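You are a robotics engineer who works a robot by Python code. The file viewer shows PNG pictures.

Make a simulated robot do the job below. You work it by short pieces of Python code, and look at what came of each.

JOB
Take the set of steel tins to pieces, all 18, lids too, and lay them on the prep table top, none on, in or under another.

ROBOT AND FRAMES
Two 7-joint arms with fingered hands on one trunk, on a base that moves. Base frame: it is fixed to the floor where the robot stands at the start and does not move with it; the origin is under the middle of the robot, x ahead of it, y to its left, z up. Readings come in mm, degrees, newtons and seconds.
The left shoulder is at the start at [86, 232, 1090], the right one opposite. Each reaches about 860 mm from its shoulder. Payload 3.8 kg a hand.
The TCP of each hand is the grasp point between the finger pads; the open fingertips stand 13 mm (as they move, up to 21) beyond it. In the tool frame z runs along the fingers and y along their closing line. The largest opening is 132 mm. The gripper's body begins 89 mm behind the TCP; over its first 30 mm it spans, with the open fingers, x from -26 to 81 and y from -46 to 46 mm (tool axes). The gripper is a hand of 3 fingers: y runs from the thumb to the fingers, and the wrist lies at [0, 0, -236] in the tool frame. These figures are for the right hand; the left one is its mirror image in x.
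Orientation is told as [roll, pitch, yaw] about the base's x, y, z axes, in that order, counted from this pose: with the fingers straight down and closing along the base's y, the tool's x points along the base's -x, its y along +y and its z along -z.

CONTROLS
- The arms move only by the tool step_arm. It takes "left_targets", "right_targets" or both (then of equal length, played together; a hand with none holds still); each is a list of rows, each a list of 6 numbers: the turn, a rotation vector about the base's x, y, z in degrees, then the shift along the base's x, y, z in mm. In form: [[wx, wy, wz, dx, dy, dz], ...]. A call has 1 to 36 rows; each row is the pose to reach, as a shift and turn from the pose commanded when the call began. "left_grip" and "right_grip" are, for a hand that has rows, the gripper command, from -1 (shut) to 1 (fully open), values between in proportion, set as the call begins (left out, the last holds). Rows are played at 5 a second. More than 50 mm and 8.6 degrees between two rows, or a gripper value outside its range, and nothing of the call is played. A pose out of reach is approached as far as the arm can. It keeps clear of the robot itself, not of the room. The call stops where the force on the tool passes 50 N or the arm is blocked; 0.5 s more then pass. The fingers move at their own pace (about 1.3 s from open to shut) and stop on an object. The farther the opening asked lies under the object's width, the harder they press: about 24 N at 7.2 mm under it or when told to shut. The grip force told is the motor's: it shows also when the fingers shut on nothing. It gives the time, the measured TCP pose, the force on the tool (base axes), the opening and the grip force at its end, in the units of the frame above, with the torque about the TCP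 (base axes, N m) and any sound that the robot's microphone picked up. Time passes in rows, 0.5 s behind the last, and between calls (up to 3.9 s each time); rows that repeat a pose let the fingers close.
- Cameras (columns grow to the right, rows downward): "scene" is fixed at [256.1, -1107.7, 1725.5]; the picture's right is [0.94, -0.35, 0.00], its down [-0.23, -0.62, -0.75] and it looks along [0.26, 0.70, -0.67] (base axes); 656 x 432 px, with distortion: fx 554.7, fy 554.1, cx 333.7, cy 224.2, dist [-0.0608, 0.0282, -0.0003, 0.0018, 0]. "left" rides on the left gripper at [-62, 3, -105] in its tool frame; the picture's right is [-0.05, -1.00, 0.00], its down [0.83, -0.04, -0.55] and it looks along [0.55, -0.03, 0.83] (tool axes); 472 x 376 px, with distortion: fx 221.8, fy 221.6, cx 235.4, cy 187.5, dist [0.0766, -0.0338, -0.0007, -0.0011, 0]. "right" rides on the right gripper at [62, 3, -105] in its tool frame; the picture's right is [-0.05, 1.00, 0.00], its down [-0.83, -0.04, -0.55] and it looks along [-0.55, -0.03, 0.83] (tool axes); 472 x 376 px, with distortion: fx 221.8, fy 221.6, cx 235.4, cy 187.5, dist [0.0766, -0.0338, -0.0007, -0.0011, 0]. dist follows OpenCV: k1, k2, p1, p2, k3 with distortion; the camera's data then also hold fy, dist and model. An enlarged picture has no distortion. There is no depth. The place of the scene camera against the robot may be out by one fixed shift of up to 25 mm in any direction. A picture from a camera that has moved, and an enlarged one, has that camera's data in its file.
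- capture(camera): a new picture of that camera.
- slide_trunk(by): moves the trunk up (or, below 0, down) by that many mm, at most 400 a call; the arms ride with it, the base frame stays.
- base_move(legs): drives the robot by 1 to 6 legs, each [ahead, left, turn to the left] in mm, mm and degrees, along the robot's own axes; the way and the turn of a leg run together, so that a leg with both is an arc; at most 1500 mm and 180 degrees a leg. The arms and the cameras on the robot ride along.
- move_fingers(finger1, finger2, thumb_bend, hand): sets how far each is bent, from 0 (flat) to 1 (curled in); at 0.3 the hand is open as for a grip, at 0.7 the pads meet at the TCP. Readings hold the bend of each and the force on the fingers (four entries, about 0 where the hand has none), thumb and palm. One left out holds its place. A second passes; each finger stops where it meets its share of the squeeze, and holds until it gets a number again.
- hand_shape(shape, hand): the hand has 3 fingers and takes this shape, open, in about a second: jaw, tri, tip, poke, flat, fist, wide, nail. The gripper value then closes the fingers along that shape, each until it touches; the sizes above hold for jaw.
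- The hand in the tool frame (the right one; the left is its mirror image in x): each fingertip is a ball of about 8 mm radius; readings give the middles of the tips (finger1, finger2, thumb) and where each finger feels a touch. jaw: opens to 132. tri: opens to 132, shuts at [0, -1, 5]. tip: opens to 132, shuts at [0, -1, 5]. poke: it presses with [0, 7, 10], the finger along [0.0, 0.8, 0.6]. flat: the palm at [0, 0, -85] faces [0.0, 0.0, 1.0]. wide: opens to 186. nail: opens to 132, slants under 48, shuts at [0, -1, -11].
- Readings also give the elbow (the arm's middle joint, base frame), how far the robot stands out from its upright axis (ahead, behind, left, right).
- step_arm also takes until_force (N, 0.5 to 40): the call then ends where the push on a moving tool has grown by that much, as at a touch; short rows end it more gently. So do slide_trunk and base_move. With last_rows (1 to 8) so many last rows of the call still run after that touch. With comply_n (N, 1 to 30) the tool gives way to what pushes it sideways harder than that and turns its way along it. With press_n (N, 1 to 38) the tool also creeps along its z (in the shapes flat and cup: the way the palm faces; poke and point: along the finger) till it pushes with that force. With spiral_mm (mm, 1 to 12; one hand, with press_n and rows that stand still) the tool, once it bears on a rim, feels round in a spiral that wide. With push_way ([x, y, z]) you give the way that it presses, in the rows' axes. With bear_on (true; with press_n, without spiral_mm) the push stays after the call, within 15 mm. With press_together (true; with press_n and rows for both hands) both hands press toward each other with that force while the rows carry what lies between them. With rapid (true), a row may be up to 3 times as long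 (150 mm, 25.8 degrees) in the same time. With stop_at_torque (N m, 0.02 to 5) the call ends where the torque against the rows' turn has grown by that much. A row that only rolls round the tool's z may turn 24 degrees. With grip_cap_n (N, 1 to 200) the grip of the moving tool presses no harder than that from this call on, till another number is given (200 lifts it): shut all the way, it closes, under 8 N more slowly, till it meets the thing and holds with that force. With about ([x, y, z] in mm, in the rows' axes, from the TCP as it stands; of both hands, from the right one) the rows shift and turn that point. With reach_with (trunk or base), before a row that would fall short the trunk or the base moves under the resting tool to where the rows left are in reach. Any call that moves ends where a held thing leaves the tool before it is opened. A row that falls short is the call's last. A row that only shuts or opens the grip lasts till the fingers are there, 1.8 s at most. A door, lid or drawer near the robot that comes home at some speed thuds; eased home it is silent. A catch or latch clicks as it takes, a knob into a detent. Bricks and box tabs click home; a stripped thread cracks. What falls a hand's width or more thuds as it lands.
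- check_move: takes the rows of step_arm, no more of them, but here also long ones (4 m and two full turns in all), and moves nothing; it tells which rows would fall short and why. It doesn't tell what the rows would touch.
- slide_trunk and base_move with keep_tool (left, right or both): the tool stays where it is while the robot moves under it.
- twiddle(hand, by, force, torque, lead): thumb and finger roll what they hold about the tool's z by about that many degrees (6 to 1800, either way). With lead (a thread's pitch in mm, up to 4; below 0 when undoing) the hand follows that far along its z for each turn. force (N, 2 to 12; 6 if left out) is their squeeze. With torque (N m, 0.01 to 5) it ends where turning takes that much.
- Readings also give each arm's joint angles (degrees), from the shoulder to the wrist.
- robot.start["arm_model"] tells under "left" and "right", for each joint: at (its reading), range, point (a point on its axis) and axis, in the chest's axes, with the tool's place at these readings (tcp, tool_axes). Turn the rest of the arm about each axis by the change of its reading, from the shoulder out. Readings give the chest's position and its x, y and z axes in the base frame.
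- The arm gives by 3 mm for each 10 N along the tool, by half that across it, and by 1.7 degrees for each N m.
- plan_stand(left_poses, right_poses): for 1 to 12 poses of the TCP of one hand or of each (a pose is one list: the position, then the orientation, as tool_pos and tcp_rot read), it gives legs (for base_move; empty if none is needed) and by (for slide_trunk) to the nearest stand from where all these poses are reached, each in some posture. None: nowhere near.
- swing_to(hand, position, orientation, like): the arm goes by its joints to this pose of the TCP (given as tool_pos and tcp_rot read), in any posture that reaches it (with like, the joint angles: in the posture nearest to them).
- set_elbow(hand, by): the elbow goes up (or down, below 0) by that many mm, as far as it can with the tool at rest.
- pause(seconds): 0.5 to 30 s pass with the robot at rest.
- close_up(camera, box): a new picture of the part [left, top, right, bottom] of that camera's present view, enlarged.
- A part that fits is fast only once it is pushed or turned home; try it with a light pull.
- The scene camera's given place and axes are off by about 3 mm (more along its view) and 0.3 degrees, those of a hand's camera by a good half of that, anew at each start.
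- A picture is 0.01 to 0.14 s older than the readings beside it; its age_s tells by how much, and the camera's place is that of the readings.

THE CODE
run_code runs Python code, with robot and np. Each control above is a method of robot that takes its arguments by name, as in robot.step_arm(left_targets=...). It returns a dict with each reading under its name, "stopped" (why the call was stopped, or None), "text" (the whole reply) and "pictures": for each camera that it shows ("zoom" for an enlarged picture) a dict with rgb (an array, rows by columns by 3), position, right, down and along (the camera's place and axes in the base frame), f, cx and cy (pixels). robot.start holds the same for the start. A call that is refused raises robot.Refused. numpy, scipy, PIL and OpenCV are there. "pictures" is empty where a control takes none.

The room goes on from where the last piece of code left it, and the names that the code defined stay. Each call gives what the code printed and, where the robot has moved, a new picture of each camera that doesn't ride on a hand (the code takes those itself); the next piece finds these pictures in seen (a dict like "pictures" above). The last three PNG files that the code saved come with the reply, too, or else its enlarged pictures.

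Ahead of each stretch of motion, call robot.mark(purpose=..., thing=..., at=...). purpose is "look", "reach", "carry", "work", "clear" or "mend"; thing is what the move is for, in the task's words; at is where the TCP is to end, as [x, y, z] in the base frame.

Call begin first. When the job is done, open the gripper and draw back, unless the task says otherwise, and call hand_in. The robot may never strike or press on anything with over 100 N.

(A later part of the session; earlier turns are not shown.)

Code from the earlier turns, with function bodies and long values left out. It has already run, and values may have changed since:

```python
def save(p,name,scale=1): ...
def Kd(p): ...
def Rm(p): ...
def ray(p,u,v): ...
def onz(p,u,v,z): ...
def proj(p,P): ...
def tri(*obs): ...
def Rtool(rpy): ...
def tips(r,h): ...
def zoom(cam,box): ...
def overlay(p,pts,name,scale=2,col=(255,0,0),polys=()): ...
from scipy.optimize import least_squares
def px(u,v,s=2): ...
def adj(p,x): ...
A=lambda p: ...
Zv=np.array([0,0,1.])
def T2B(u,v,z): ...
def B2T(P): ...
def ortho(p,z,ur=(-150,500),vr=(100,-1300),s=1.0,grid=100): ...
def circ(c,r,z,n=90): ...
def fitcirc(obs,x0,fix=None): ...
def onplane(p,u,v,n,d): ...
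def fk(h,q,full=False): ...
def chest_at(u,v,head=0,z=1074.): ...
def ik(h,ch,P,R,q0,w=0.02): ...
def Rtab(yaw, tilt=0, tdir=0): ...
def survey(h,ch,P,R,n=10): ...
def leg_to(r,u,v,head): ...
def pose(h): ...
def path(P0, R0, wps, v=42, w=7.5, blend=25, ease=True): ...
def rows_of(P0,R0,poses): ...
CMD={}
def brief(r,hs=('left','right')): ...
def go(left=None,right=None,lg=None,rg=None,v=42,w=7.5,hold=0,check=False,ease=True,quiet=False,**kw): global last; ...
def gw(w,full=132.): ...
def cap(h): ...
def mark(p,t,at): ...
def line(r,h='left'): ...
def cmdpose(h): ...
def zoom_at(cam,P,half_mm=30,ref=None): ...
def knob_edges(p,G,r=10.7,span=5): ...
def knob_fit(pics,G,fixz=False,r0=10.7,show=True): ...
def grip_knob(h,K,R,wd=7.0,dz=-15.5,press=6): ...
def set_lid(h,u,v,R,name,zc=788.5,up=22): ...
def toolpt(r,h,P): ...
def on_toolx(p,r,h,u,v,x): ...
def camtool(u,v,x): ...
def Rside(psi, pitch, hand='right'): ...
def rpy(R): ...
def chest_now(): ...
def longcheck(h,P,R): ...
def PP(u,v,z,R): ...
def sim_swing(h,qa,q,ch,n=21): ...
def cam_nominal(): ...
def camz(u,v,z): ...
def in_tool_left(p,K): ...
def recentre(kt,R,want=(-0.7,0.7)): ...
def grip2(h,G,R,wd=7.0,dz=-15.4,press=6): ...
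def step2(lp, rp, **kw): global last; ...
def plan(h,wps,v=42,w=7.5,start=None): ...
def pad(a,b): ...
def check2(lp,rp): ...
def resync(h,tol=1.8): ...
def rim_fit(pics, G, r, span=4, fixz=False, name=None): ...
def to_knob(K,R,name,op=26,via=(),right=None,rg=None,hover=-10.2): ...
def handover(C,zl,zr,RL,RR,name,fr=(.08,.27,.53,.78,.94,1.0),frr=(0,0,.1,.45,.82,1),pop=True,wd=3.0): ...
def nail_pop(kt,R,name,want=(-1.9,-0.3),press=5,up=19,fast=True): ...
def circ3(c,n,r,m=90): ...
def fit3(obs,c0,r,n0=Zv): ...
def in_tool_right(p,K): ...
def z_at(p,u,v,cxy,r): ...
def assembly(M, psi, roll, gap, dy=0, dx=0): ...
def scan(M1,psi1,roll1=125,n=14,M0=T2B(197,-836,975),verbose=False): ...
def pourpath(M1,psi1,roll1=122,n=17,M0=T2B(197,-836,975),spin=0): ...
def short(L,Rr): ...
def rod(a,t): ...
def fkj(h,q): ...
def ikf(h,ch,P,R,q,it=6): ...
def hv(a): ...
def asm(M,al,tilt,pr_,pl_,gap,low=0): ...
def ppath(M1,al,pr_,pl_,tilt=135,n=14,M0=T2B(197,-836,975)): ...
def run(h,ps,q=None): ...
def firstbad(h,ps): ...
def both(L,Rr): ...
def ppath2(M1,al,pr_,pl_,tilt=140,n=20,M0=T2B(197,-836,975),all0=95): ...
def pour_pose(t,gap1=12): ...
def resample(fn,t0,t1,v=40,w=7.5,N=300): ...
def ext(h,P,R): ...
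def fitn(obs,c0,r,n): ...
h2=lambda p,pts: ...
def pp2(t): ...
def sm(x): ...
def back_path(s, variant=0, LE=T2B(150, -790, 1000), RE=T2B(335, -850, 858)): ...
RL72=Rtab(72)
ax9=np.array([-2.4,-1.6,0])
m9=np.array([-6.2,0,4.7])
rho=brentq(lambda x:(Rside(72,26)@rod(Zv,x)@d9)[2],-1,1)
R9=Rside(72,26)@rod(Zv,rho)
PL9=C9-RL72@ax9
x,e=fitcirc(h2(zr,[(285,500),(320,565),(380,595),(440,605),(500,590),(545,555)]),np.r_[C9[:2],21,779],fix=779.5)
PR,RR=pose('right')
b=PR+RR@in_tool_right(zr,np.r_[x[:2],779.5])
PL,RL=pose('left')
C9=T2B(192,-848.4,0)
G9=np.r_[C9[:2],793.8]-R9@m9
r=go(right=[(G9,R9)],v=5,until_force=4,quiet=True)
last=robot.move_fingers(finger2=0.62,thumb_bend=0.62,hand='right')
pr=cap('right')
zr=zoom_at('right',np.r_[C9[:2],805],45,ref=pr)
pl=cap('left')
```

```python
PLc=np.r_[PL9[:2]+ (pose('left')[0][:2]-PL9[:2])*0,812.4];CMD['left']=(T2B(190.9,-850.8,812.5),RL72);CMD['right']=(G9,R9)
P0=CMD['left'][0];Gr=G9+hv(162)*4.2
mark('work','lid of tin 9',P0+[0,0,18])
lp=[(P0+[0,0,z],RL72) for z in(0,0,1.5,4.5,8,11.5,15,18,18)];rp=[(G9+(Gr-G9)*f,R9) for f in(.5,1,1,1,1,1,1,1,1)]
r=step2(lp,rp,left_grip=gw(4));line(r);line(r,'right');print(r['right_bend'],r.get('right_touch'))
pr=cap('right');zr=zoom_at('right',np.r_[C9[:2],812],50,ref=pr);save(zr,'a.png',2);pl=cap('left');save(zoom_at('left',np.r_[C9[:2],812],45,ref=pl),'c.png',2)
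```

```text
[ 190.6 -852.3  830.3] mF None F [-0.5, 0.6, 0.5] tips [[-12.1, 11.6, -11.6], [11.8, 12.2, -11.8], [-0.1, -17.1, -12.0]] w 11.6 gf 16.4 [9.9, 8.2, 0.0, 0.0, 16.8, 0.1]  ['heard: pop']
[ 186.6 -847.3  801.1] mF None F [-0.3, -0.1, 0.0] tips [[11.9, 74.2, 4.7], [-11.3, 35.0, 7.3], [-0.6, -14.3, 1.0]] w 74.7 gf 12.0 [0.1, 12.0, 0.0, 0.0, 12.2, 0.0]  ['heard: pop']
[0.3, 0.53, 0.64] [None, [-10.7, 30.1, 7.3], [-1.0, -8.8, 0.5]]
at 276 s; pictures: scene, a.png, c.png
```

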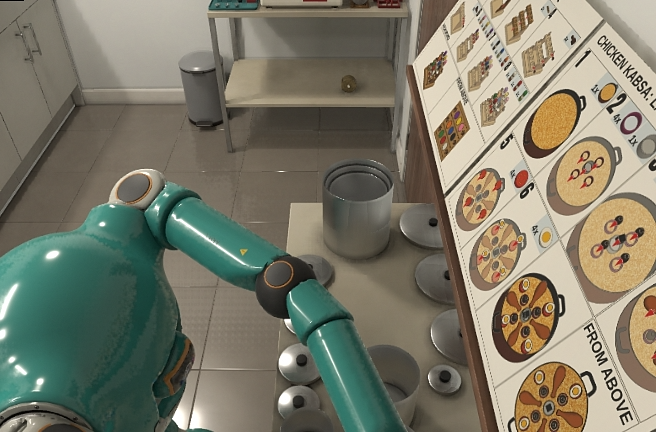

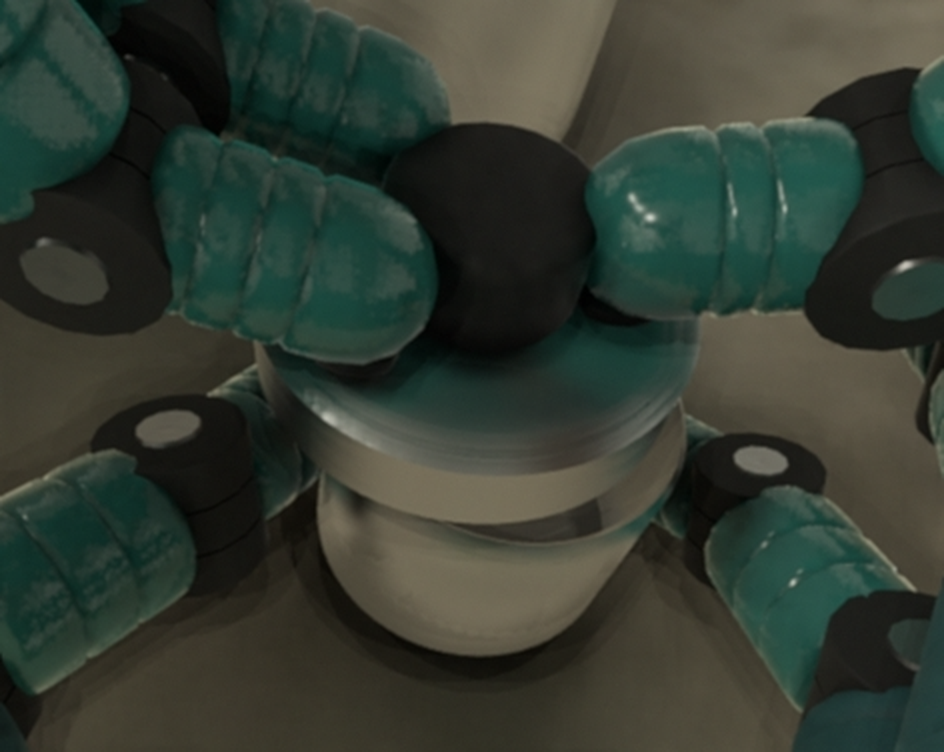

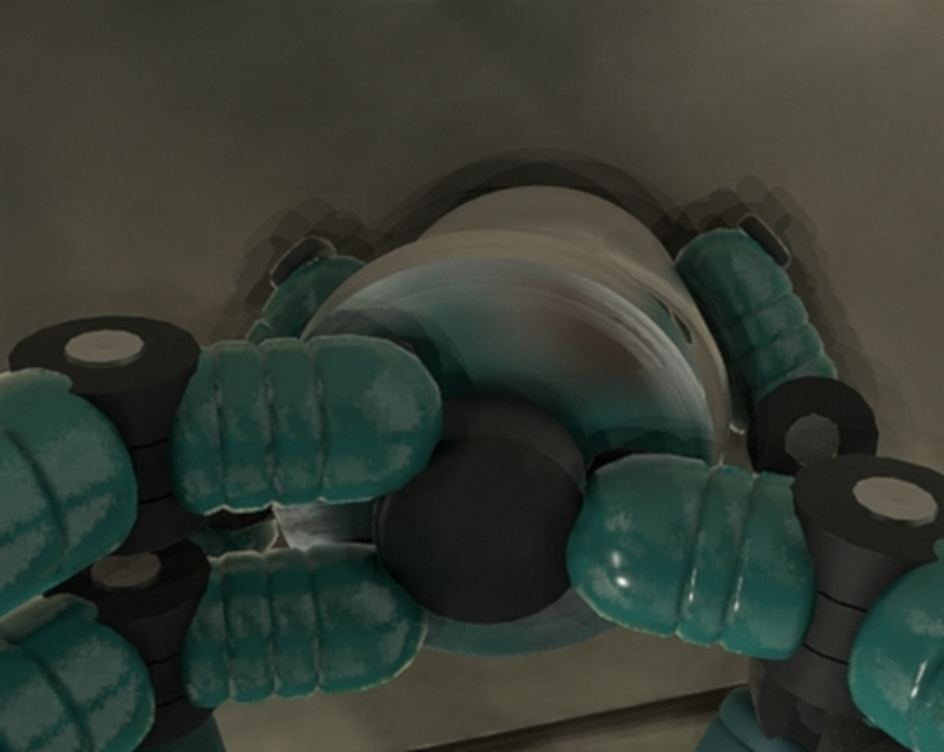

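```python
P0=CMD['left'][0];Pr=CMD['right'][0];yv=R9[:,1]
REST=(T2B(70,-1030,930),Rside(50,25))
rp=[(Pr,R9),(Pr+yv*3,R9),(Pr+yv*7,R9)]+plan('right',[(Pr+yv*8-hv(72)*45+[0,0,14],R9),(T2B(150,-965,860),Rside(68,26)@rod(Zv,rho*.6)),REST],v=36,start=(Pr+yv*7,R9))
L9P=T2B(80,-884,0)-RL72@np.array([-2.4,-1.6,0])
lp=[(P0+[0,0,z],RL72) for z in(3,10,20,30,38,44)]+plan('left',[(T2B(150,-872,884),RL72),(np.r_[L9P[:2],872],RL72),(np.r_[L9P[:2],800],RL72)],v=24,start=(P0+[0,0,44],RL72))
n=max(len(lp),len(rp));lp=lp+[lp[-1]]*(n-len(lp));rp=rp+[rp[-1]]*(n-len(rp))
ok=both(lp+[(np.r_[L9P[:2],784],RL72)],rp+[rp[-1]]);print(n,ok)
for l,r_ in zip(lp,rp):
    a=ext('left',*l);b=ext('right',*r_);print(np.round(B2T(l[0])),np.round(B2T(r_[0])),round(np.linalg.norm(a[3:,None]-b[None],axis=2).min()))
PR,RR=pose('right')
for nm,(u,v),x in(('th dist w80',(230,357),10),('th mid w80',(78,460),10),('f1 dist w80',(740,285),22),('f1 mid w80',(866,374),22),('th dist w52',(279,355),10),('th mid w52',(118,448),10),('f1 dist w52',(681,285),22),('f1 mid w52',(816,364),22),('f1 mid .3',(862,372),22)):
    print(nm,on_toolx(pr,last,'right',u/2-.25,v/2-.25,x))
```

```text
16 OK
[ 191. -851.  834.] [ 186. -848.  801.] 29
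[ 191. -851.  840.] [ 189. -849.  802.] 35
[ 191. -851.  850.] [ 193. -850.  803.] 45
[ 191. -851.  860.] [ 188. -866.  808.] 53
[ 191. -851.  868.] [ 179. -896.  819.] 68
[ 191. -851.  874.] [ 168. -922.  834.] 85
[ 181. -856.  877.] [ 157. -948.  850.] 99
[ 162. -866.  881.] [ 142. -971.  867.] 108
[ 142. -873.  883.] [ 121. -988.  885.] 111
[ 122. -877.  879.] [  100. -1005.   903.] 105
[ 101. -881.  876.] [   79. -1022.   922.] 105
[  80. -885.  872.] [   70. -1030.   930.] 90
[  78. -886.  853.] [   70. -1030.   930.] 76
[  78. -886.  831.] [   70. -1030.   930.] 67
[  78. -886.  810.] [   70. -1030.   930.] 64
[  78. -886.  800.] [   70. -1030.   930.] 65
th dist w80 [ 10.  -56.9 -17. ]
th mid w80 [ 10.  -67.2 -49.5]
f1 dist w80 [ 22.   54.5 -17.8]
f1 mid w80 [ 22.   55.5 -51.2]
th dist w52 [ 10.  -45.8 -17. ]
th mid w52 [ 10.  -62.4 -46.9]
f1 dist w52 [ 22.   43.5 -16. ]
f1 mid w52 [ 22.   50.7 -48.1]
f1 mid .3 [ 22.   55.4 -50.7]
at 276 s; pictures: scene
```

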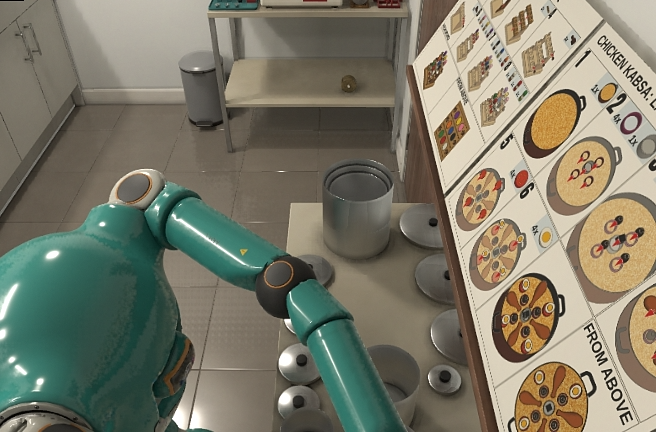

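```python
REST=(T2B(75,-1065,935),Rside(50,25))
rp=[(Pr,R9),(Pr+yv*3,R9),(Pr+yv*7,R9)]+plan('right',[(Pr+yv*8-hv(72)*45+[0,0,14],R9),(T2B(150,-965,860),Rside(68,26)@rod(Zv,rho*.6)),REST],v=36,start=(Pr+yv*7,R9))
n=max(len(lp),len(rp));lp=lp+[lp[-1]]*(n-len(lp));rp=rp+[rp[-1]]*(n-len(rp))
ok=both(lp,rp);print(ok)
if ok=='OK':
    mark('carry','lid of tin 9',np.r_[L9P[:2],787])
    r=step2(lp,rp,left_grip=gw(8),right_grip=gw(72,186));line(r);line(r,'right')
    pl=cap('left');save(pl,'a.png',2);save(cap('right'),'b.png',2)
```

```text
OK
[  76.7 -886.9  800.2] mF None F [-0.3, 0.4, 0.1] tips [[-12.1, 11.6, -11.6], [12.5, 13.0, -10.5], [-0.1, -17.1, -12.0]] w 12.3 gf 8.9 [6.3, 4.5, 0.0, 0.0, 9.8, 0.0]  []
[   75.3 -1062.9   936.3] mF None F [-0.1, -0.1, -0.1] tips [[11.6, 43.5, 5.2], [-12.2, 44.8, 6.1], [0.5, -45.1, 3.9]] w 72.8 gf 0.1 [0.0, 0.1, 0.1, 0.0, 0.0, 0.0]  []
at 279 s; pictures: scene, a.png, b.png
```

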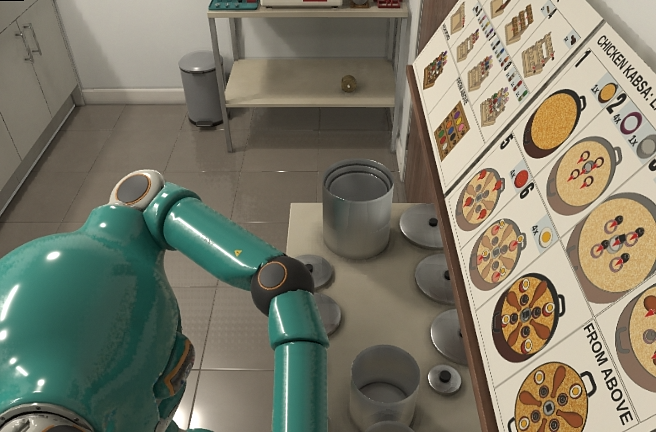

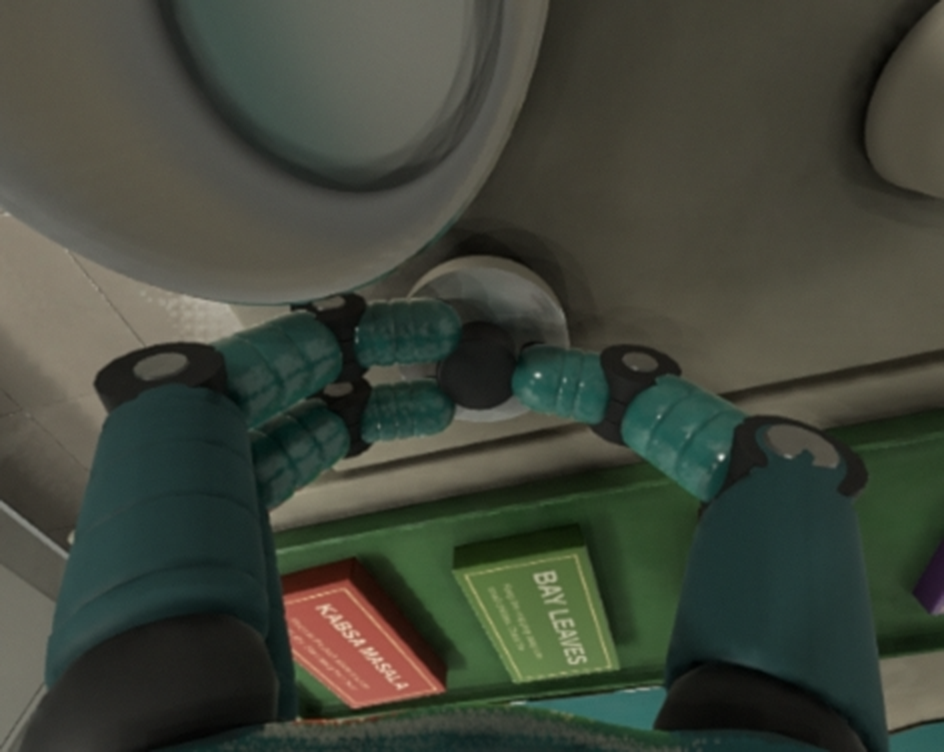

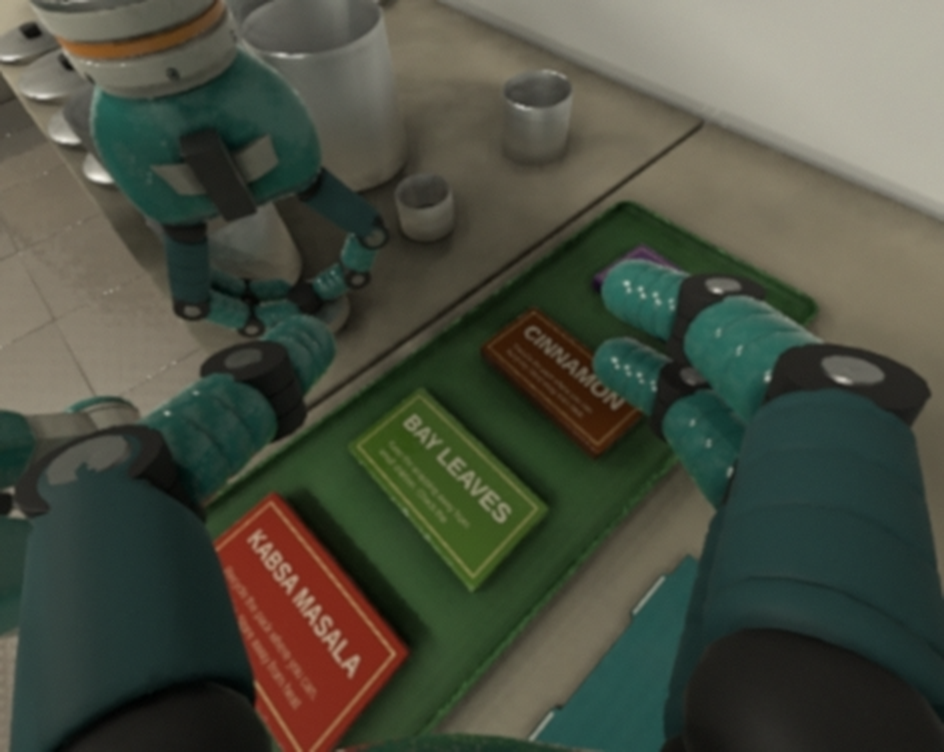

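```python
u,v,_=B2T(L9P)
r=set_lid('left',u,v,RL72,'lid of tin 9',zc=787)
pl=cap('left');pr=cap('right');save(pl,'a.png',2);save(zoom('right',[60,0,330,215]),'b.png',2)
print(r['left_joint angles'])
```

```text
left T [  77.2 -886.8  788.6] rot [-0.3, 0.2, 51.4] F [-1.0, 0.4, 0.1] M [-0.02, -0.01, -0.02] w 12.4 gf 13.0 ff [6.8, 5.0, 0.0, 0.1, 10.4, 0.0] 
    elbow [  37.8 -599.5 1104.7] q [126.8, -7.2, -93.9, 57.6, 104.8, -72.8, -109.7]
  t 280.9 stopped stopped in row 4 (left hand): the force on the tool changed by as much as was asked; the commanded pose now lies on the row's line, as far along as the tool got ["left joints allow a turn about the tool's z of: [60.0, -300.0]", "stopped in row 4 (left hand): the force on the tool changed by as much as was asked; the commanded pose now lies on the row's line, as far along as the tool got"]
[  77.2 -886.8  788.6] mF None F [-1.0, 0.4, 0.1] tips [[-12.1, 11.6, -11.6], [11.7, 12.7, -12.9], [-0.3, -18.5, -12.4]] w 12.4 gf 13.0 [6.8, 5.0, 0.0, 0.1, 10.4, 0.0] stopped in row 4 (left hand): the force on the tool changed by as much as was asked; the commanded pose now lies on the row's line, as far along as the tool got []
[  78.2 -883.9  788.4] mF None F [0.5, -0.9, -0.3] tips [[-12.2, 16.0, -11.2], [12.3, 16.9, -10.7], [-0.3, -21.8, -12.0]] w 18.4 gf 0.0 [0.0, 0.1, 0.0, 0.0, 0.1, 0.0]  []
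[126.9, -6.9, -93.9, 58.1, 104.7, -72.7, -109.5]
at 282 s; pictures: scene, a.png, b.png
```

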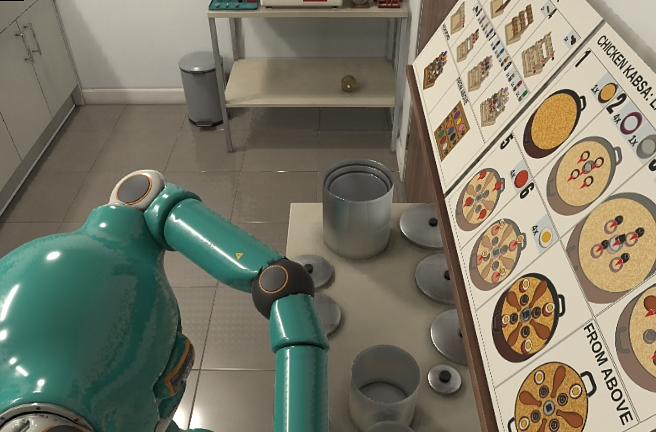

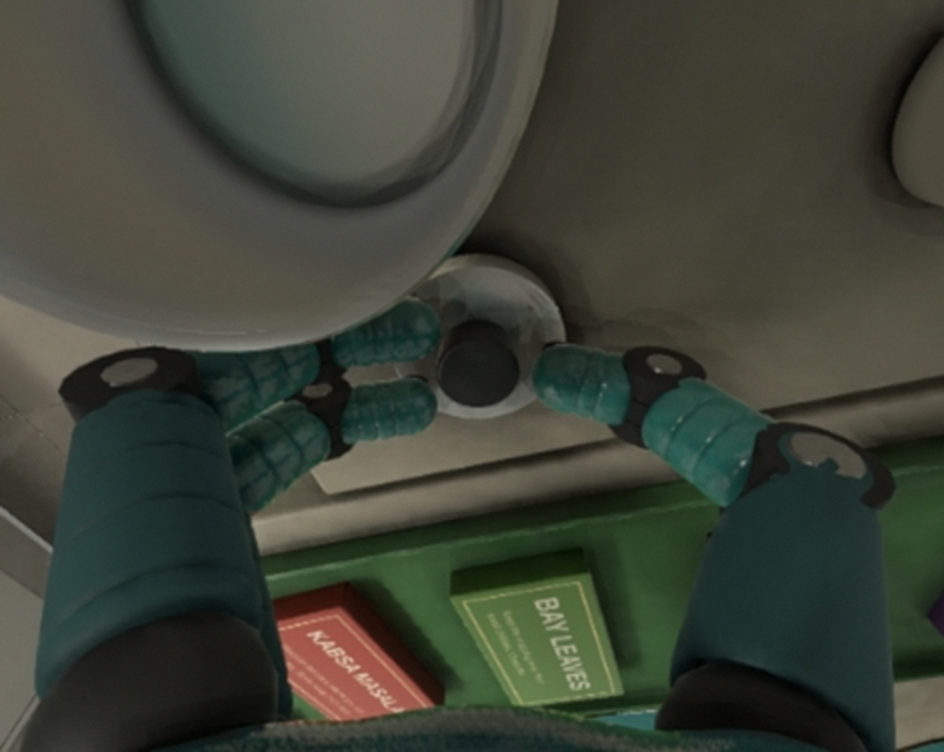

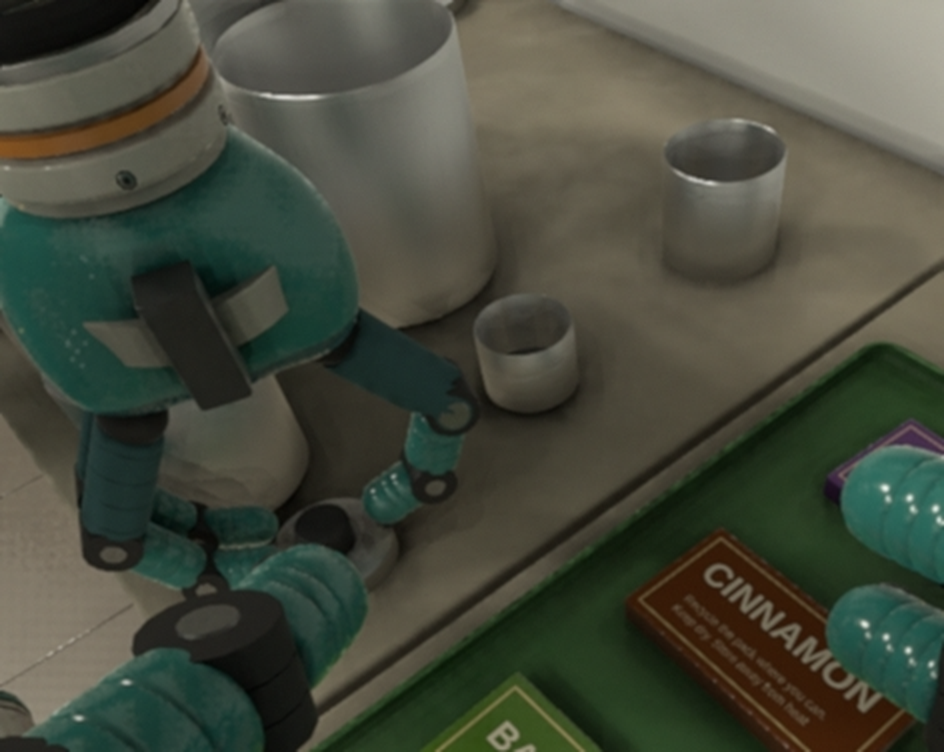

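```python
st=robot.start;print(st['left_fingertips'],st['right_fingertips'])
save(st['pictures']['right'],'a.png',2)
zs=zoom_at('scene',T2B(170,-131,940),110);save(zs,'b.png',1.5)
```

```text
[[-11.6, 74.1, 4.6], [11.3, 74.3, 5.6], [0.4, -75.0, 4.3]] [[12.2, 74.2, 5.2], [-11.9, 73.9, 5.2], [0.7, -75.0, 4.5]]
at 282 s; pictures: a.png, b.png
```

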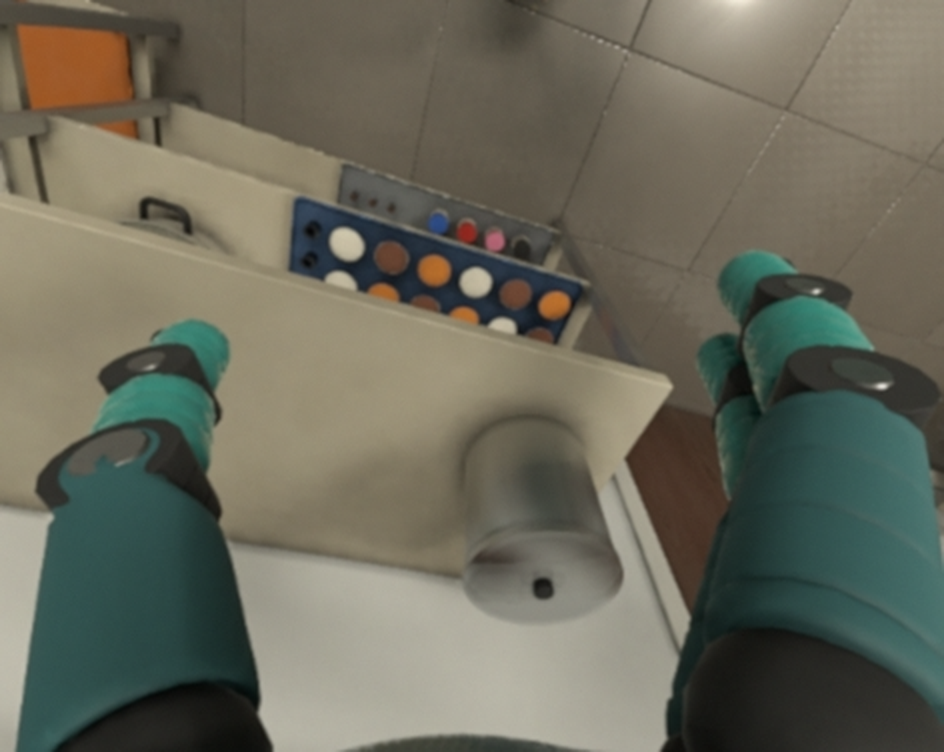

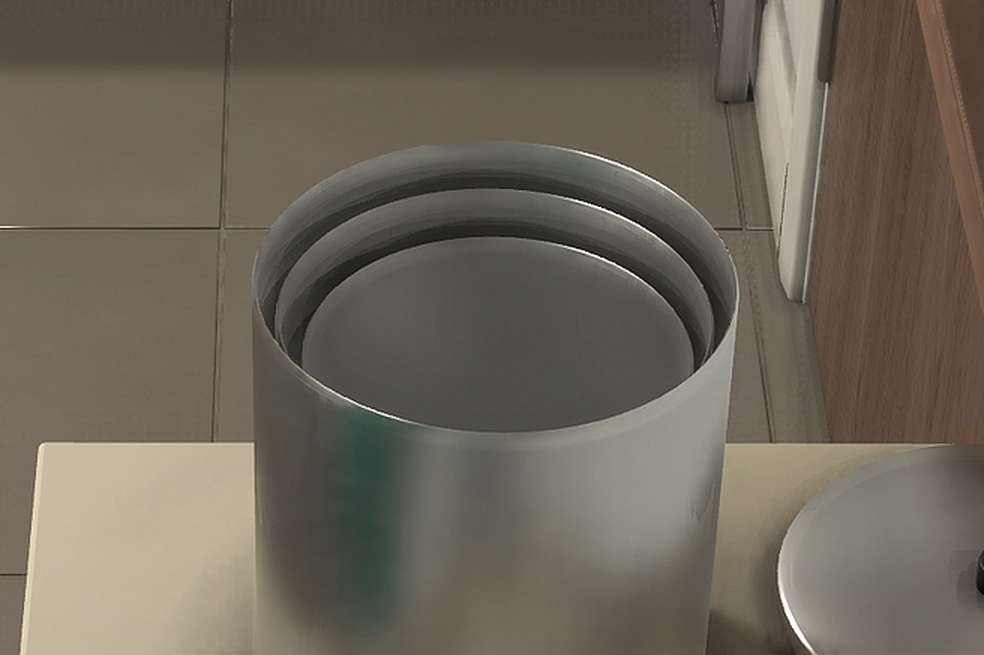

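```python
p0=st['pictures']['right']
for nm,(u,v),x in(('th dist',(146,361),10),('th mid',(107,452),10),('f1 dist',(806,287),22),('f1 mid',(862,372),22),('th dist rim',(98,377),10),('th mid rim',(38,485),10),('f1 dist rim',(852,297),22),('f1 mid rim',(938,392),22),('th nail',(152,340),4)):
    print(nm,on_toolx(p0,st,'right',u/2-.25,v/2-.25,x))
h15=lambda p,pts:[(p,(u+.5)/1.5-.5,(v+.5)/1.5-.5) for u,v in pts]
for nm,pts,z in(('T1',[(252,285),(320,180),(490,141),(660,180),(738,285),(690,378),(490,432),(320,383)],959.5),('T2',[(277,320),(340,225),(490,187),(640,222),(713,320)],944),('T3',[(303,360),(360,270),(495,236),(630,270),(694,355)],929)):
    x,e=fitcirc(h15(zs,pts),np.r_[T2B(170,-131,0)[:2],70,z],fix=z);print(nm,B2T(np.r_[x[:2],z]),x[2],e)
```

```text
th dist [ 10.  -76.2 -14.6]
th mid [ 10.  -63.9 -46.2]
f1 dist [ 22.   70.7 -17.2]
f1 mid [ 22.   60.  -48.5]
th dist rim [ 10.  -83.  -20.9]
th mid rim [ 10.  -70.1 -53.5]
f1 dist rim [ 22.   75.7 -23. ]
f1 mid rim [ 22.   66.2 -54.2]
th nail [  4.  -90.7   7.5]
T1 [ 170.  -130.   959.5] 81.45963532065757 1.0477325900208854
T2 [ 170.7 -129.4  944. ] 73.83795373211923 0.5151731378646218
T3 [ 172.1 -131.2  929. ] 66.7089080154301 0.34808888082322653
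at 282 s; pictures: none, as the robot has not moved
```

```python
ch=chest_now()
def Rsp(yaw,tilt=6): return Rtab(yaw,tilt,yaw-90)   # fingertips lean to the thumb side, wrist to the finger side
N3=T2B(171,-130.5,927);gp=np.array([0,-1,-20.])
for yaw in (115,130,145):
    R=Rsp(yaw);G=N3-R@gp
    lp=plan('left',[(T2B(78,-884,835),RL72),(T2B(85,-850,935),RL72),(T2B(125,-450,1005),Rsp((yaw+72)/2+8,4)),(G+[0,0,95],R)],v=45)
    ex=[(G,R),(G+[0,0,180],R),(T2B(185,-460,1085),R),(T2B(205,-460,900),R)]
    print(yaw,len(lp),firstbad('left',lp+ex),np.round(B2T(G),1),np.round(B2T(G-236*R[:,2])))
    em,mg,dq,Q,el=run('left',lp+path(*lp[-1],ex,30));print(round(em,1),round(mg),round(dq));print(np.round(np.c_[Q,el][[len(lp)-1,len(lp)+3,len(lp)+9,-1]]))
```

```text
115 21 99 [ 172. -130.  907.] [ 150. -140. 1142.]
0.2 9 11
[[ 129.  107.  -94.   95.  102.  -92. -141. -143.  -96. 1192.]
 [ 121.  108. -100.   99.  101.  -78. -139. -144.  -92. 1183.]
 [ 137.  103.  -89.   86.  103. -106. -142. -124. -106. 1209.]
 [ 122.   68.  -89.  111.   96.  -80.  -87.   40. -211. 1181.]]
130 21 99 [ 171.8 -129.8  907. ] [ 153. -146. 1142.]
0.2 8 11
[[ 131.  106.  -96.   95.  102.  -93. -125. -139.  -97. 1194.]
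 [ 123.  107. -102.   99.  100.  -79. -124. -140.  -94. 1184.]
 [ 139.  102.  -91.   86.  102. -107. -127. -121. -108. 1211.]
 [ 122.   67.  -90.  110.   97.  -81.  -72.   44. -217. 1183.]]
145 21 99 [ 171.6 -129.6  907. ] [ 157. -150. 1142.]
0.2 8 11
[[ 133.  105.  -98.   94.  101.  -94. -110. -134.  -99. 1196.]
 [ 125.  106. -104.   99.   99.  -80. -108. -135.  -95. 1185.]
 [ 141.  101.  -94.   86.  102. -107. -112. -118. -110. 1214.]
 [ 123.   66.  -91.  108.   98.  -82.  -58.   47. -223. 1185.]]
at 282 s; pictures: scene
```

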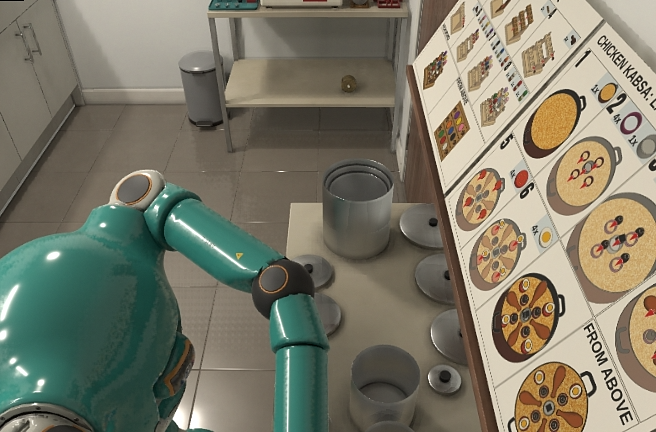

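```python
RSP=Rsp(130);G3=N3-RSP@gp
lp=plan('left',[(T2B(78,-884,835),RL72),(T2B(85,-850,935),RL72),(T2B(125,-450,1005),Rsp(109,4)),(G3+[0,0,92],RSP)],v=45)
mark('reach','tin 3, from inside',G3)
r=step2(lp,None,left_grip=gw(56));line(r);print(r['left_joint angles'])
pl=cap('left');save(pl,'a.png',2)
overlay(pl,[N3],'b.png',scale=2,polys=[circ(N3,65.5,929),circ(N3,73.5,944),circ(N3,81,959.5)])
```

```text
[ 171.6 -128.3  999.1] mF None F [-0.6, -0.4, -0.2] tips [[-12.4, 34.7, -6.5], [12.9, 35.8, -5.2], [0.3, -36.0, -6.8]] w 54.1 gf 0.0 [0.1, 0.1, 0.0, 0.1, 0.0, 0.0]  []
[123.2, 106.4, -88.3, 94.5, 101.6, -93.4, -125.5]
at 287 s; pictures: scene, a.png, b.png
```

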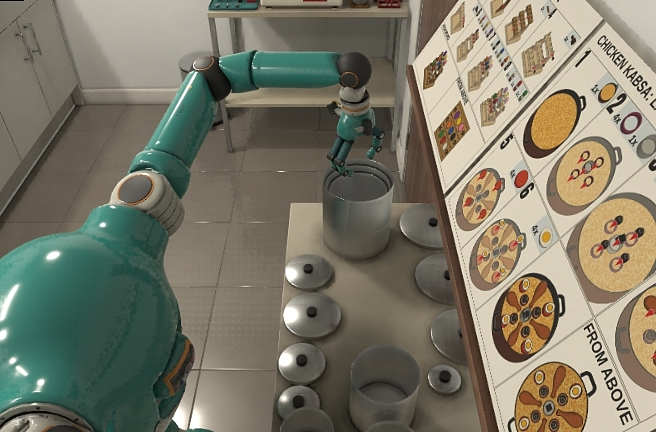

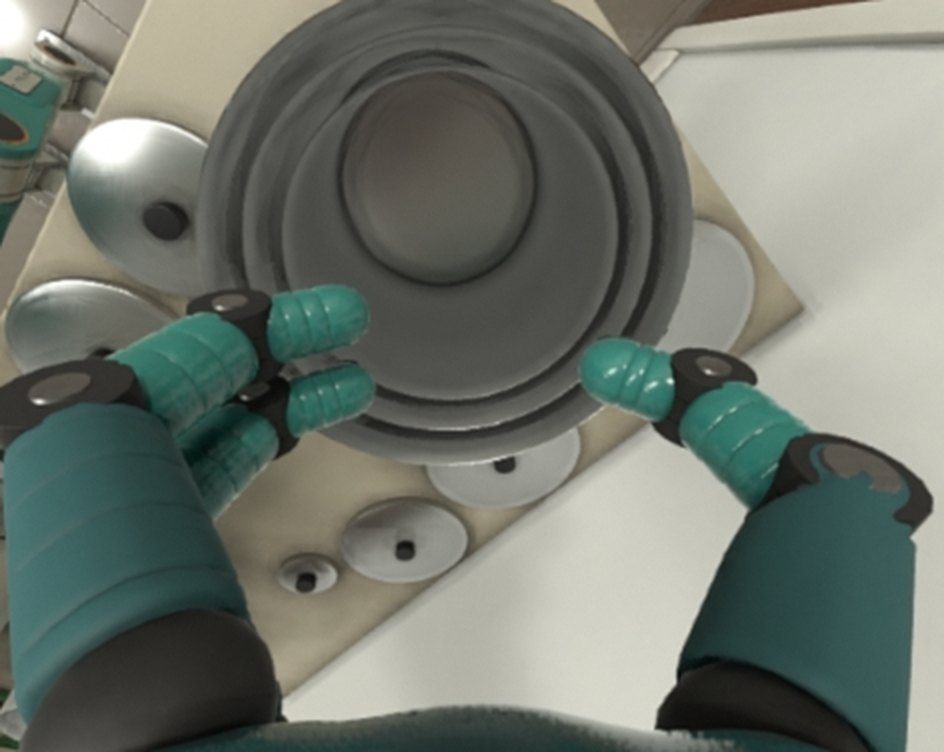

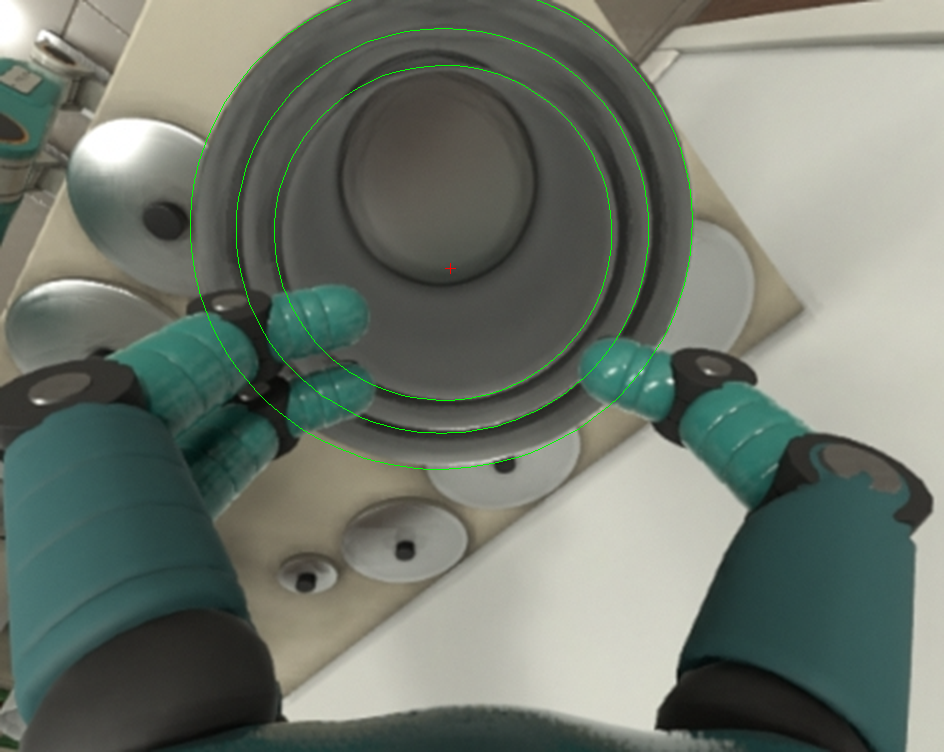

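```python
PL,RL=pose('left')
def toolx_left(p,u,v,x):
    o,w=ray(p,u,v);a=in_tool_left(p,o);b=in_tool_left(p,o+w*100);return a+(b-a)*(x-a[0])/(b[0]-a[0])
for nm,(u,v),x in(('th dist',(712,367),-10),('th mid',(862,462),-10),('th dist rim',(757,378),-10),('th mid rim',(932,500),-10),('f dist',(230,301),-22),('f mid',(60,388),-22),('f dist rim',(187,311),-22),('th tip',(612,371),0.3),('f tip',(335,317),-12.4)):
    print(nm,toolx_left(pl,u/2-.25,v/2-.25,x))
for nm,pts,z in(('T1',[(196,225),(235,85),(650,90),(692,220),(660,345),(540,447),(450,465),(350,445)],959.5),('T2',[(243,230),(285,105),(440,29),(600,95),(652,225),(620,335),(450,430)],944),('T3',[(282,235),(320,122),(440,66),(570,115),(617,235),(580,340),(450,399)],929)):
    x,e=fitcirc(h2(pl,pts),np.r_[N3[:2],70,z],fix=z);c=PL+RL@in_tool_left(pl,np.r_[x[:2],z]);print(nm,B2T(np.r_[x[:2],z]),B2T(c),x[2],e)
```

```text
th dist [-10.  -54.  -19.5]
th mid [-10.  -66.1 -48.4]
th dist rim [-10.  -61.9 -23.3]
th mid rim [-10.  -71.2 -56.4]
f dist [-22.   48.6 -22.4]
f mid [-22.   58.  -52.8]
f dist rim [-22.   54.  -27.6]
th tip [  0.3 -37.3  -6.7]
f tip [-12.4  33.1  -8.1]
T1 [ 170.8 -128.8  959.5] [ 172.2 -129.2  961.8] 79.99358192226126 1.2403945766531592
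T2 [ 171.5 -128.8  944. ] [ 172.8 -129.3  946.3] 72.74646620289053 0.36746365415710613
T3 [ 172.7 -128.8  929. ] [ 174.1 -129.3  931.3] 65.5547524636177 0.9077212995289159
at 287 s; pictures: none, as the robot has not moved
```

```python
N3=T2B(173,-129.5,922);G3=N3-RSP@np.array([0,0,-19.])
last=robot.hand_shape(shape='jaw',hand='left');P=CMD['left'][0]
zs_=(0,-1,-5,-16,-34,-54,-70);dz=G3[2]-P[2]
lp=[(np.r_[P[:2]+(G3[:2]-P[:2])*min(1,i/3),P[2]+z],RSP) for i,z in enumerate(zs_)]
r=step2(lp,None,left_grip=gw(54));line(r)
if not r['stopped']:
    r=go(left=[(G3,RSP)],v=6,until_force=4,quiet=True);line(r)
if not r['stopped']:
    r=go(left=[],lg=gw(90),hold=3,quiet=True);line(r);print(r.get('left_touch'),r['left_bend'],r['left_moment'])
save(cap('left'),'a.png',2);save(zoom_at('scene',T2B(170,-131,960),120),'b.png',1.5)
```

```text
[ 174.8 -127.8  929.5] mF None F [0.6, 0.1, 0.4] tips [[-11.8, 33.8, 4.6], [11.9, 35.6, 5.2], [0.4, -36.6, 3.3]] w 54.0 gf 0.0 [0.0, 0.0, 0.0, 0.0, 0.1, 0.0]  []
[ 174.  -126.8  902.9] mF None F [0.3, 0.3, 0.3] tips [[-11.8, 33.8, 4.6], [11.9, 35.6, 5.2], [0.4, -36.6, 3.3]] w 54.0 gf 0.0 [0.0, 0.0, 0.0, 0.0, 0.1, 0.0]  []
[ 176.3 -125.4  903.9] mF [0.85, 0.39, 0.22] F [1.9, -0.1, 1.0] tips [[-12.4, 53.3, 6.3], [12.0, 53.8, 5.8], [-0.2, -43.4, 4.2]] w 79.7 gf 0.1 [35.2, 22.2, 0.1, 0.1, 55.5, 0.1]  []
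[[-13.1, 67.6, -34.2], [14.2, 69.1, -34.4], [-0.3, -58.1, -18.3]] [0.43, 0.42, 0.5] [0.16, -0.34, 0.03]
at 299 s; pictures: scene, a.png, b.png
```

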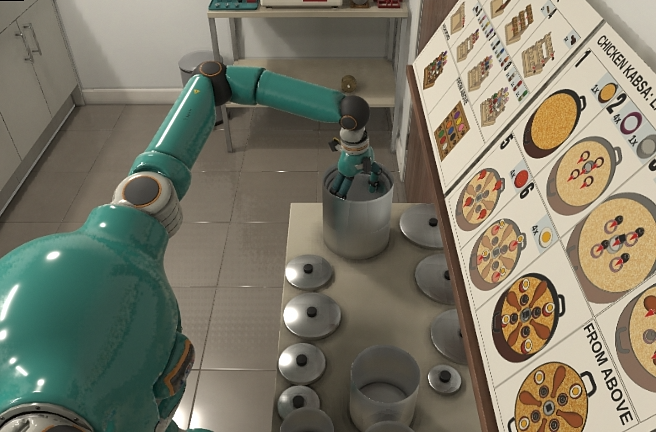

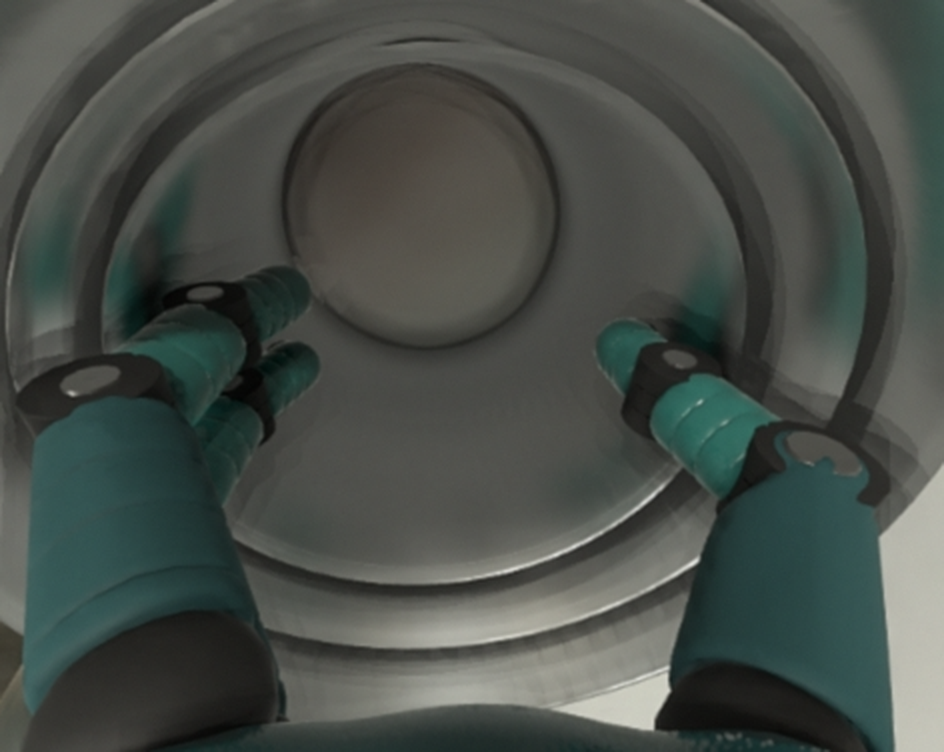

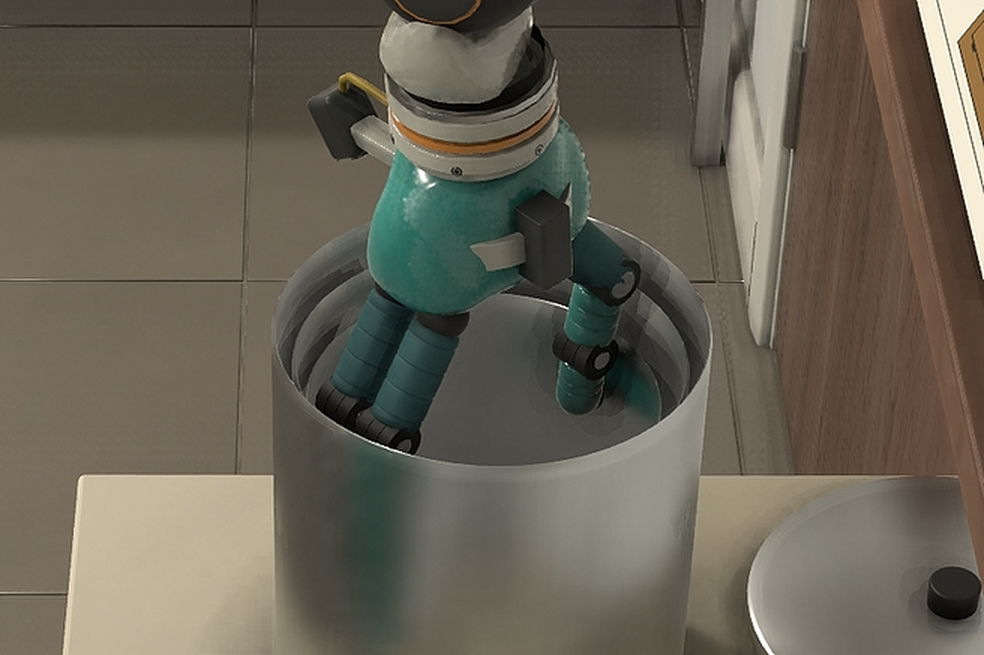

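```python
PL,RL=pose('left');c3=np.array([0,5.9,-26.]);print(B2T(PL+RL@c3),B2T(G3+RSP@c3))
Gc=T2B(172.5,-129.5,0)-RSP@c3;Gc[2]=G3[2]
mark('carry','tin 3',T2B(207,-458,900))
lp=[(G3+(Gc-G3)*f+[0,0,z],RSP) for f,z in((0,0),(.3,1),(.7,5),(1,13),(1,24),(1,35),(1,35),(1,35))]
r=step2(lp,None,left_grip=gw(84.5));line(r);print(r.get('left_touch'),r['left_bend'],r['left_moment'])
save(cap('left'),'a.png',2);save(zoom_at('scene',T2B(170,-131,960),120),'b.png',1.5)
```

```text
[ 169.5 -131.1  929.1] [ 167.9 -133.7  928.3]
[ 178.9 -121.9  937.6] mF [-0.09, 0.01, -2.71] F [1.0, 0.6, -3.3] tips [[-12.1, 50.1, 6.0], [12.0, 50.0, 5.1], [0.3, -44.9, 4.1]] w 78.6 gf 0.0 [31.7, 9.6, 0.0, 0.0, 39.9, 0.0]  []
[[-12.9, 66.9, -33.9], [13.9, 67.1, -33.8], [-0.1, -60.3, -19.1]] [0.44, 0.44, 0.48] [0.01, -0.07, -0.04]
at 306 s; pictures: scene, a.png, b.png
```

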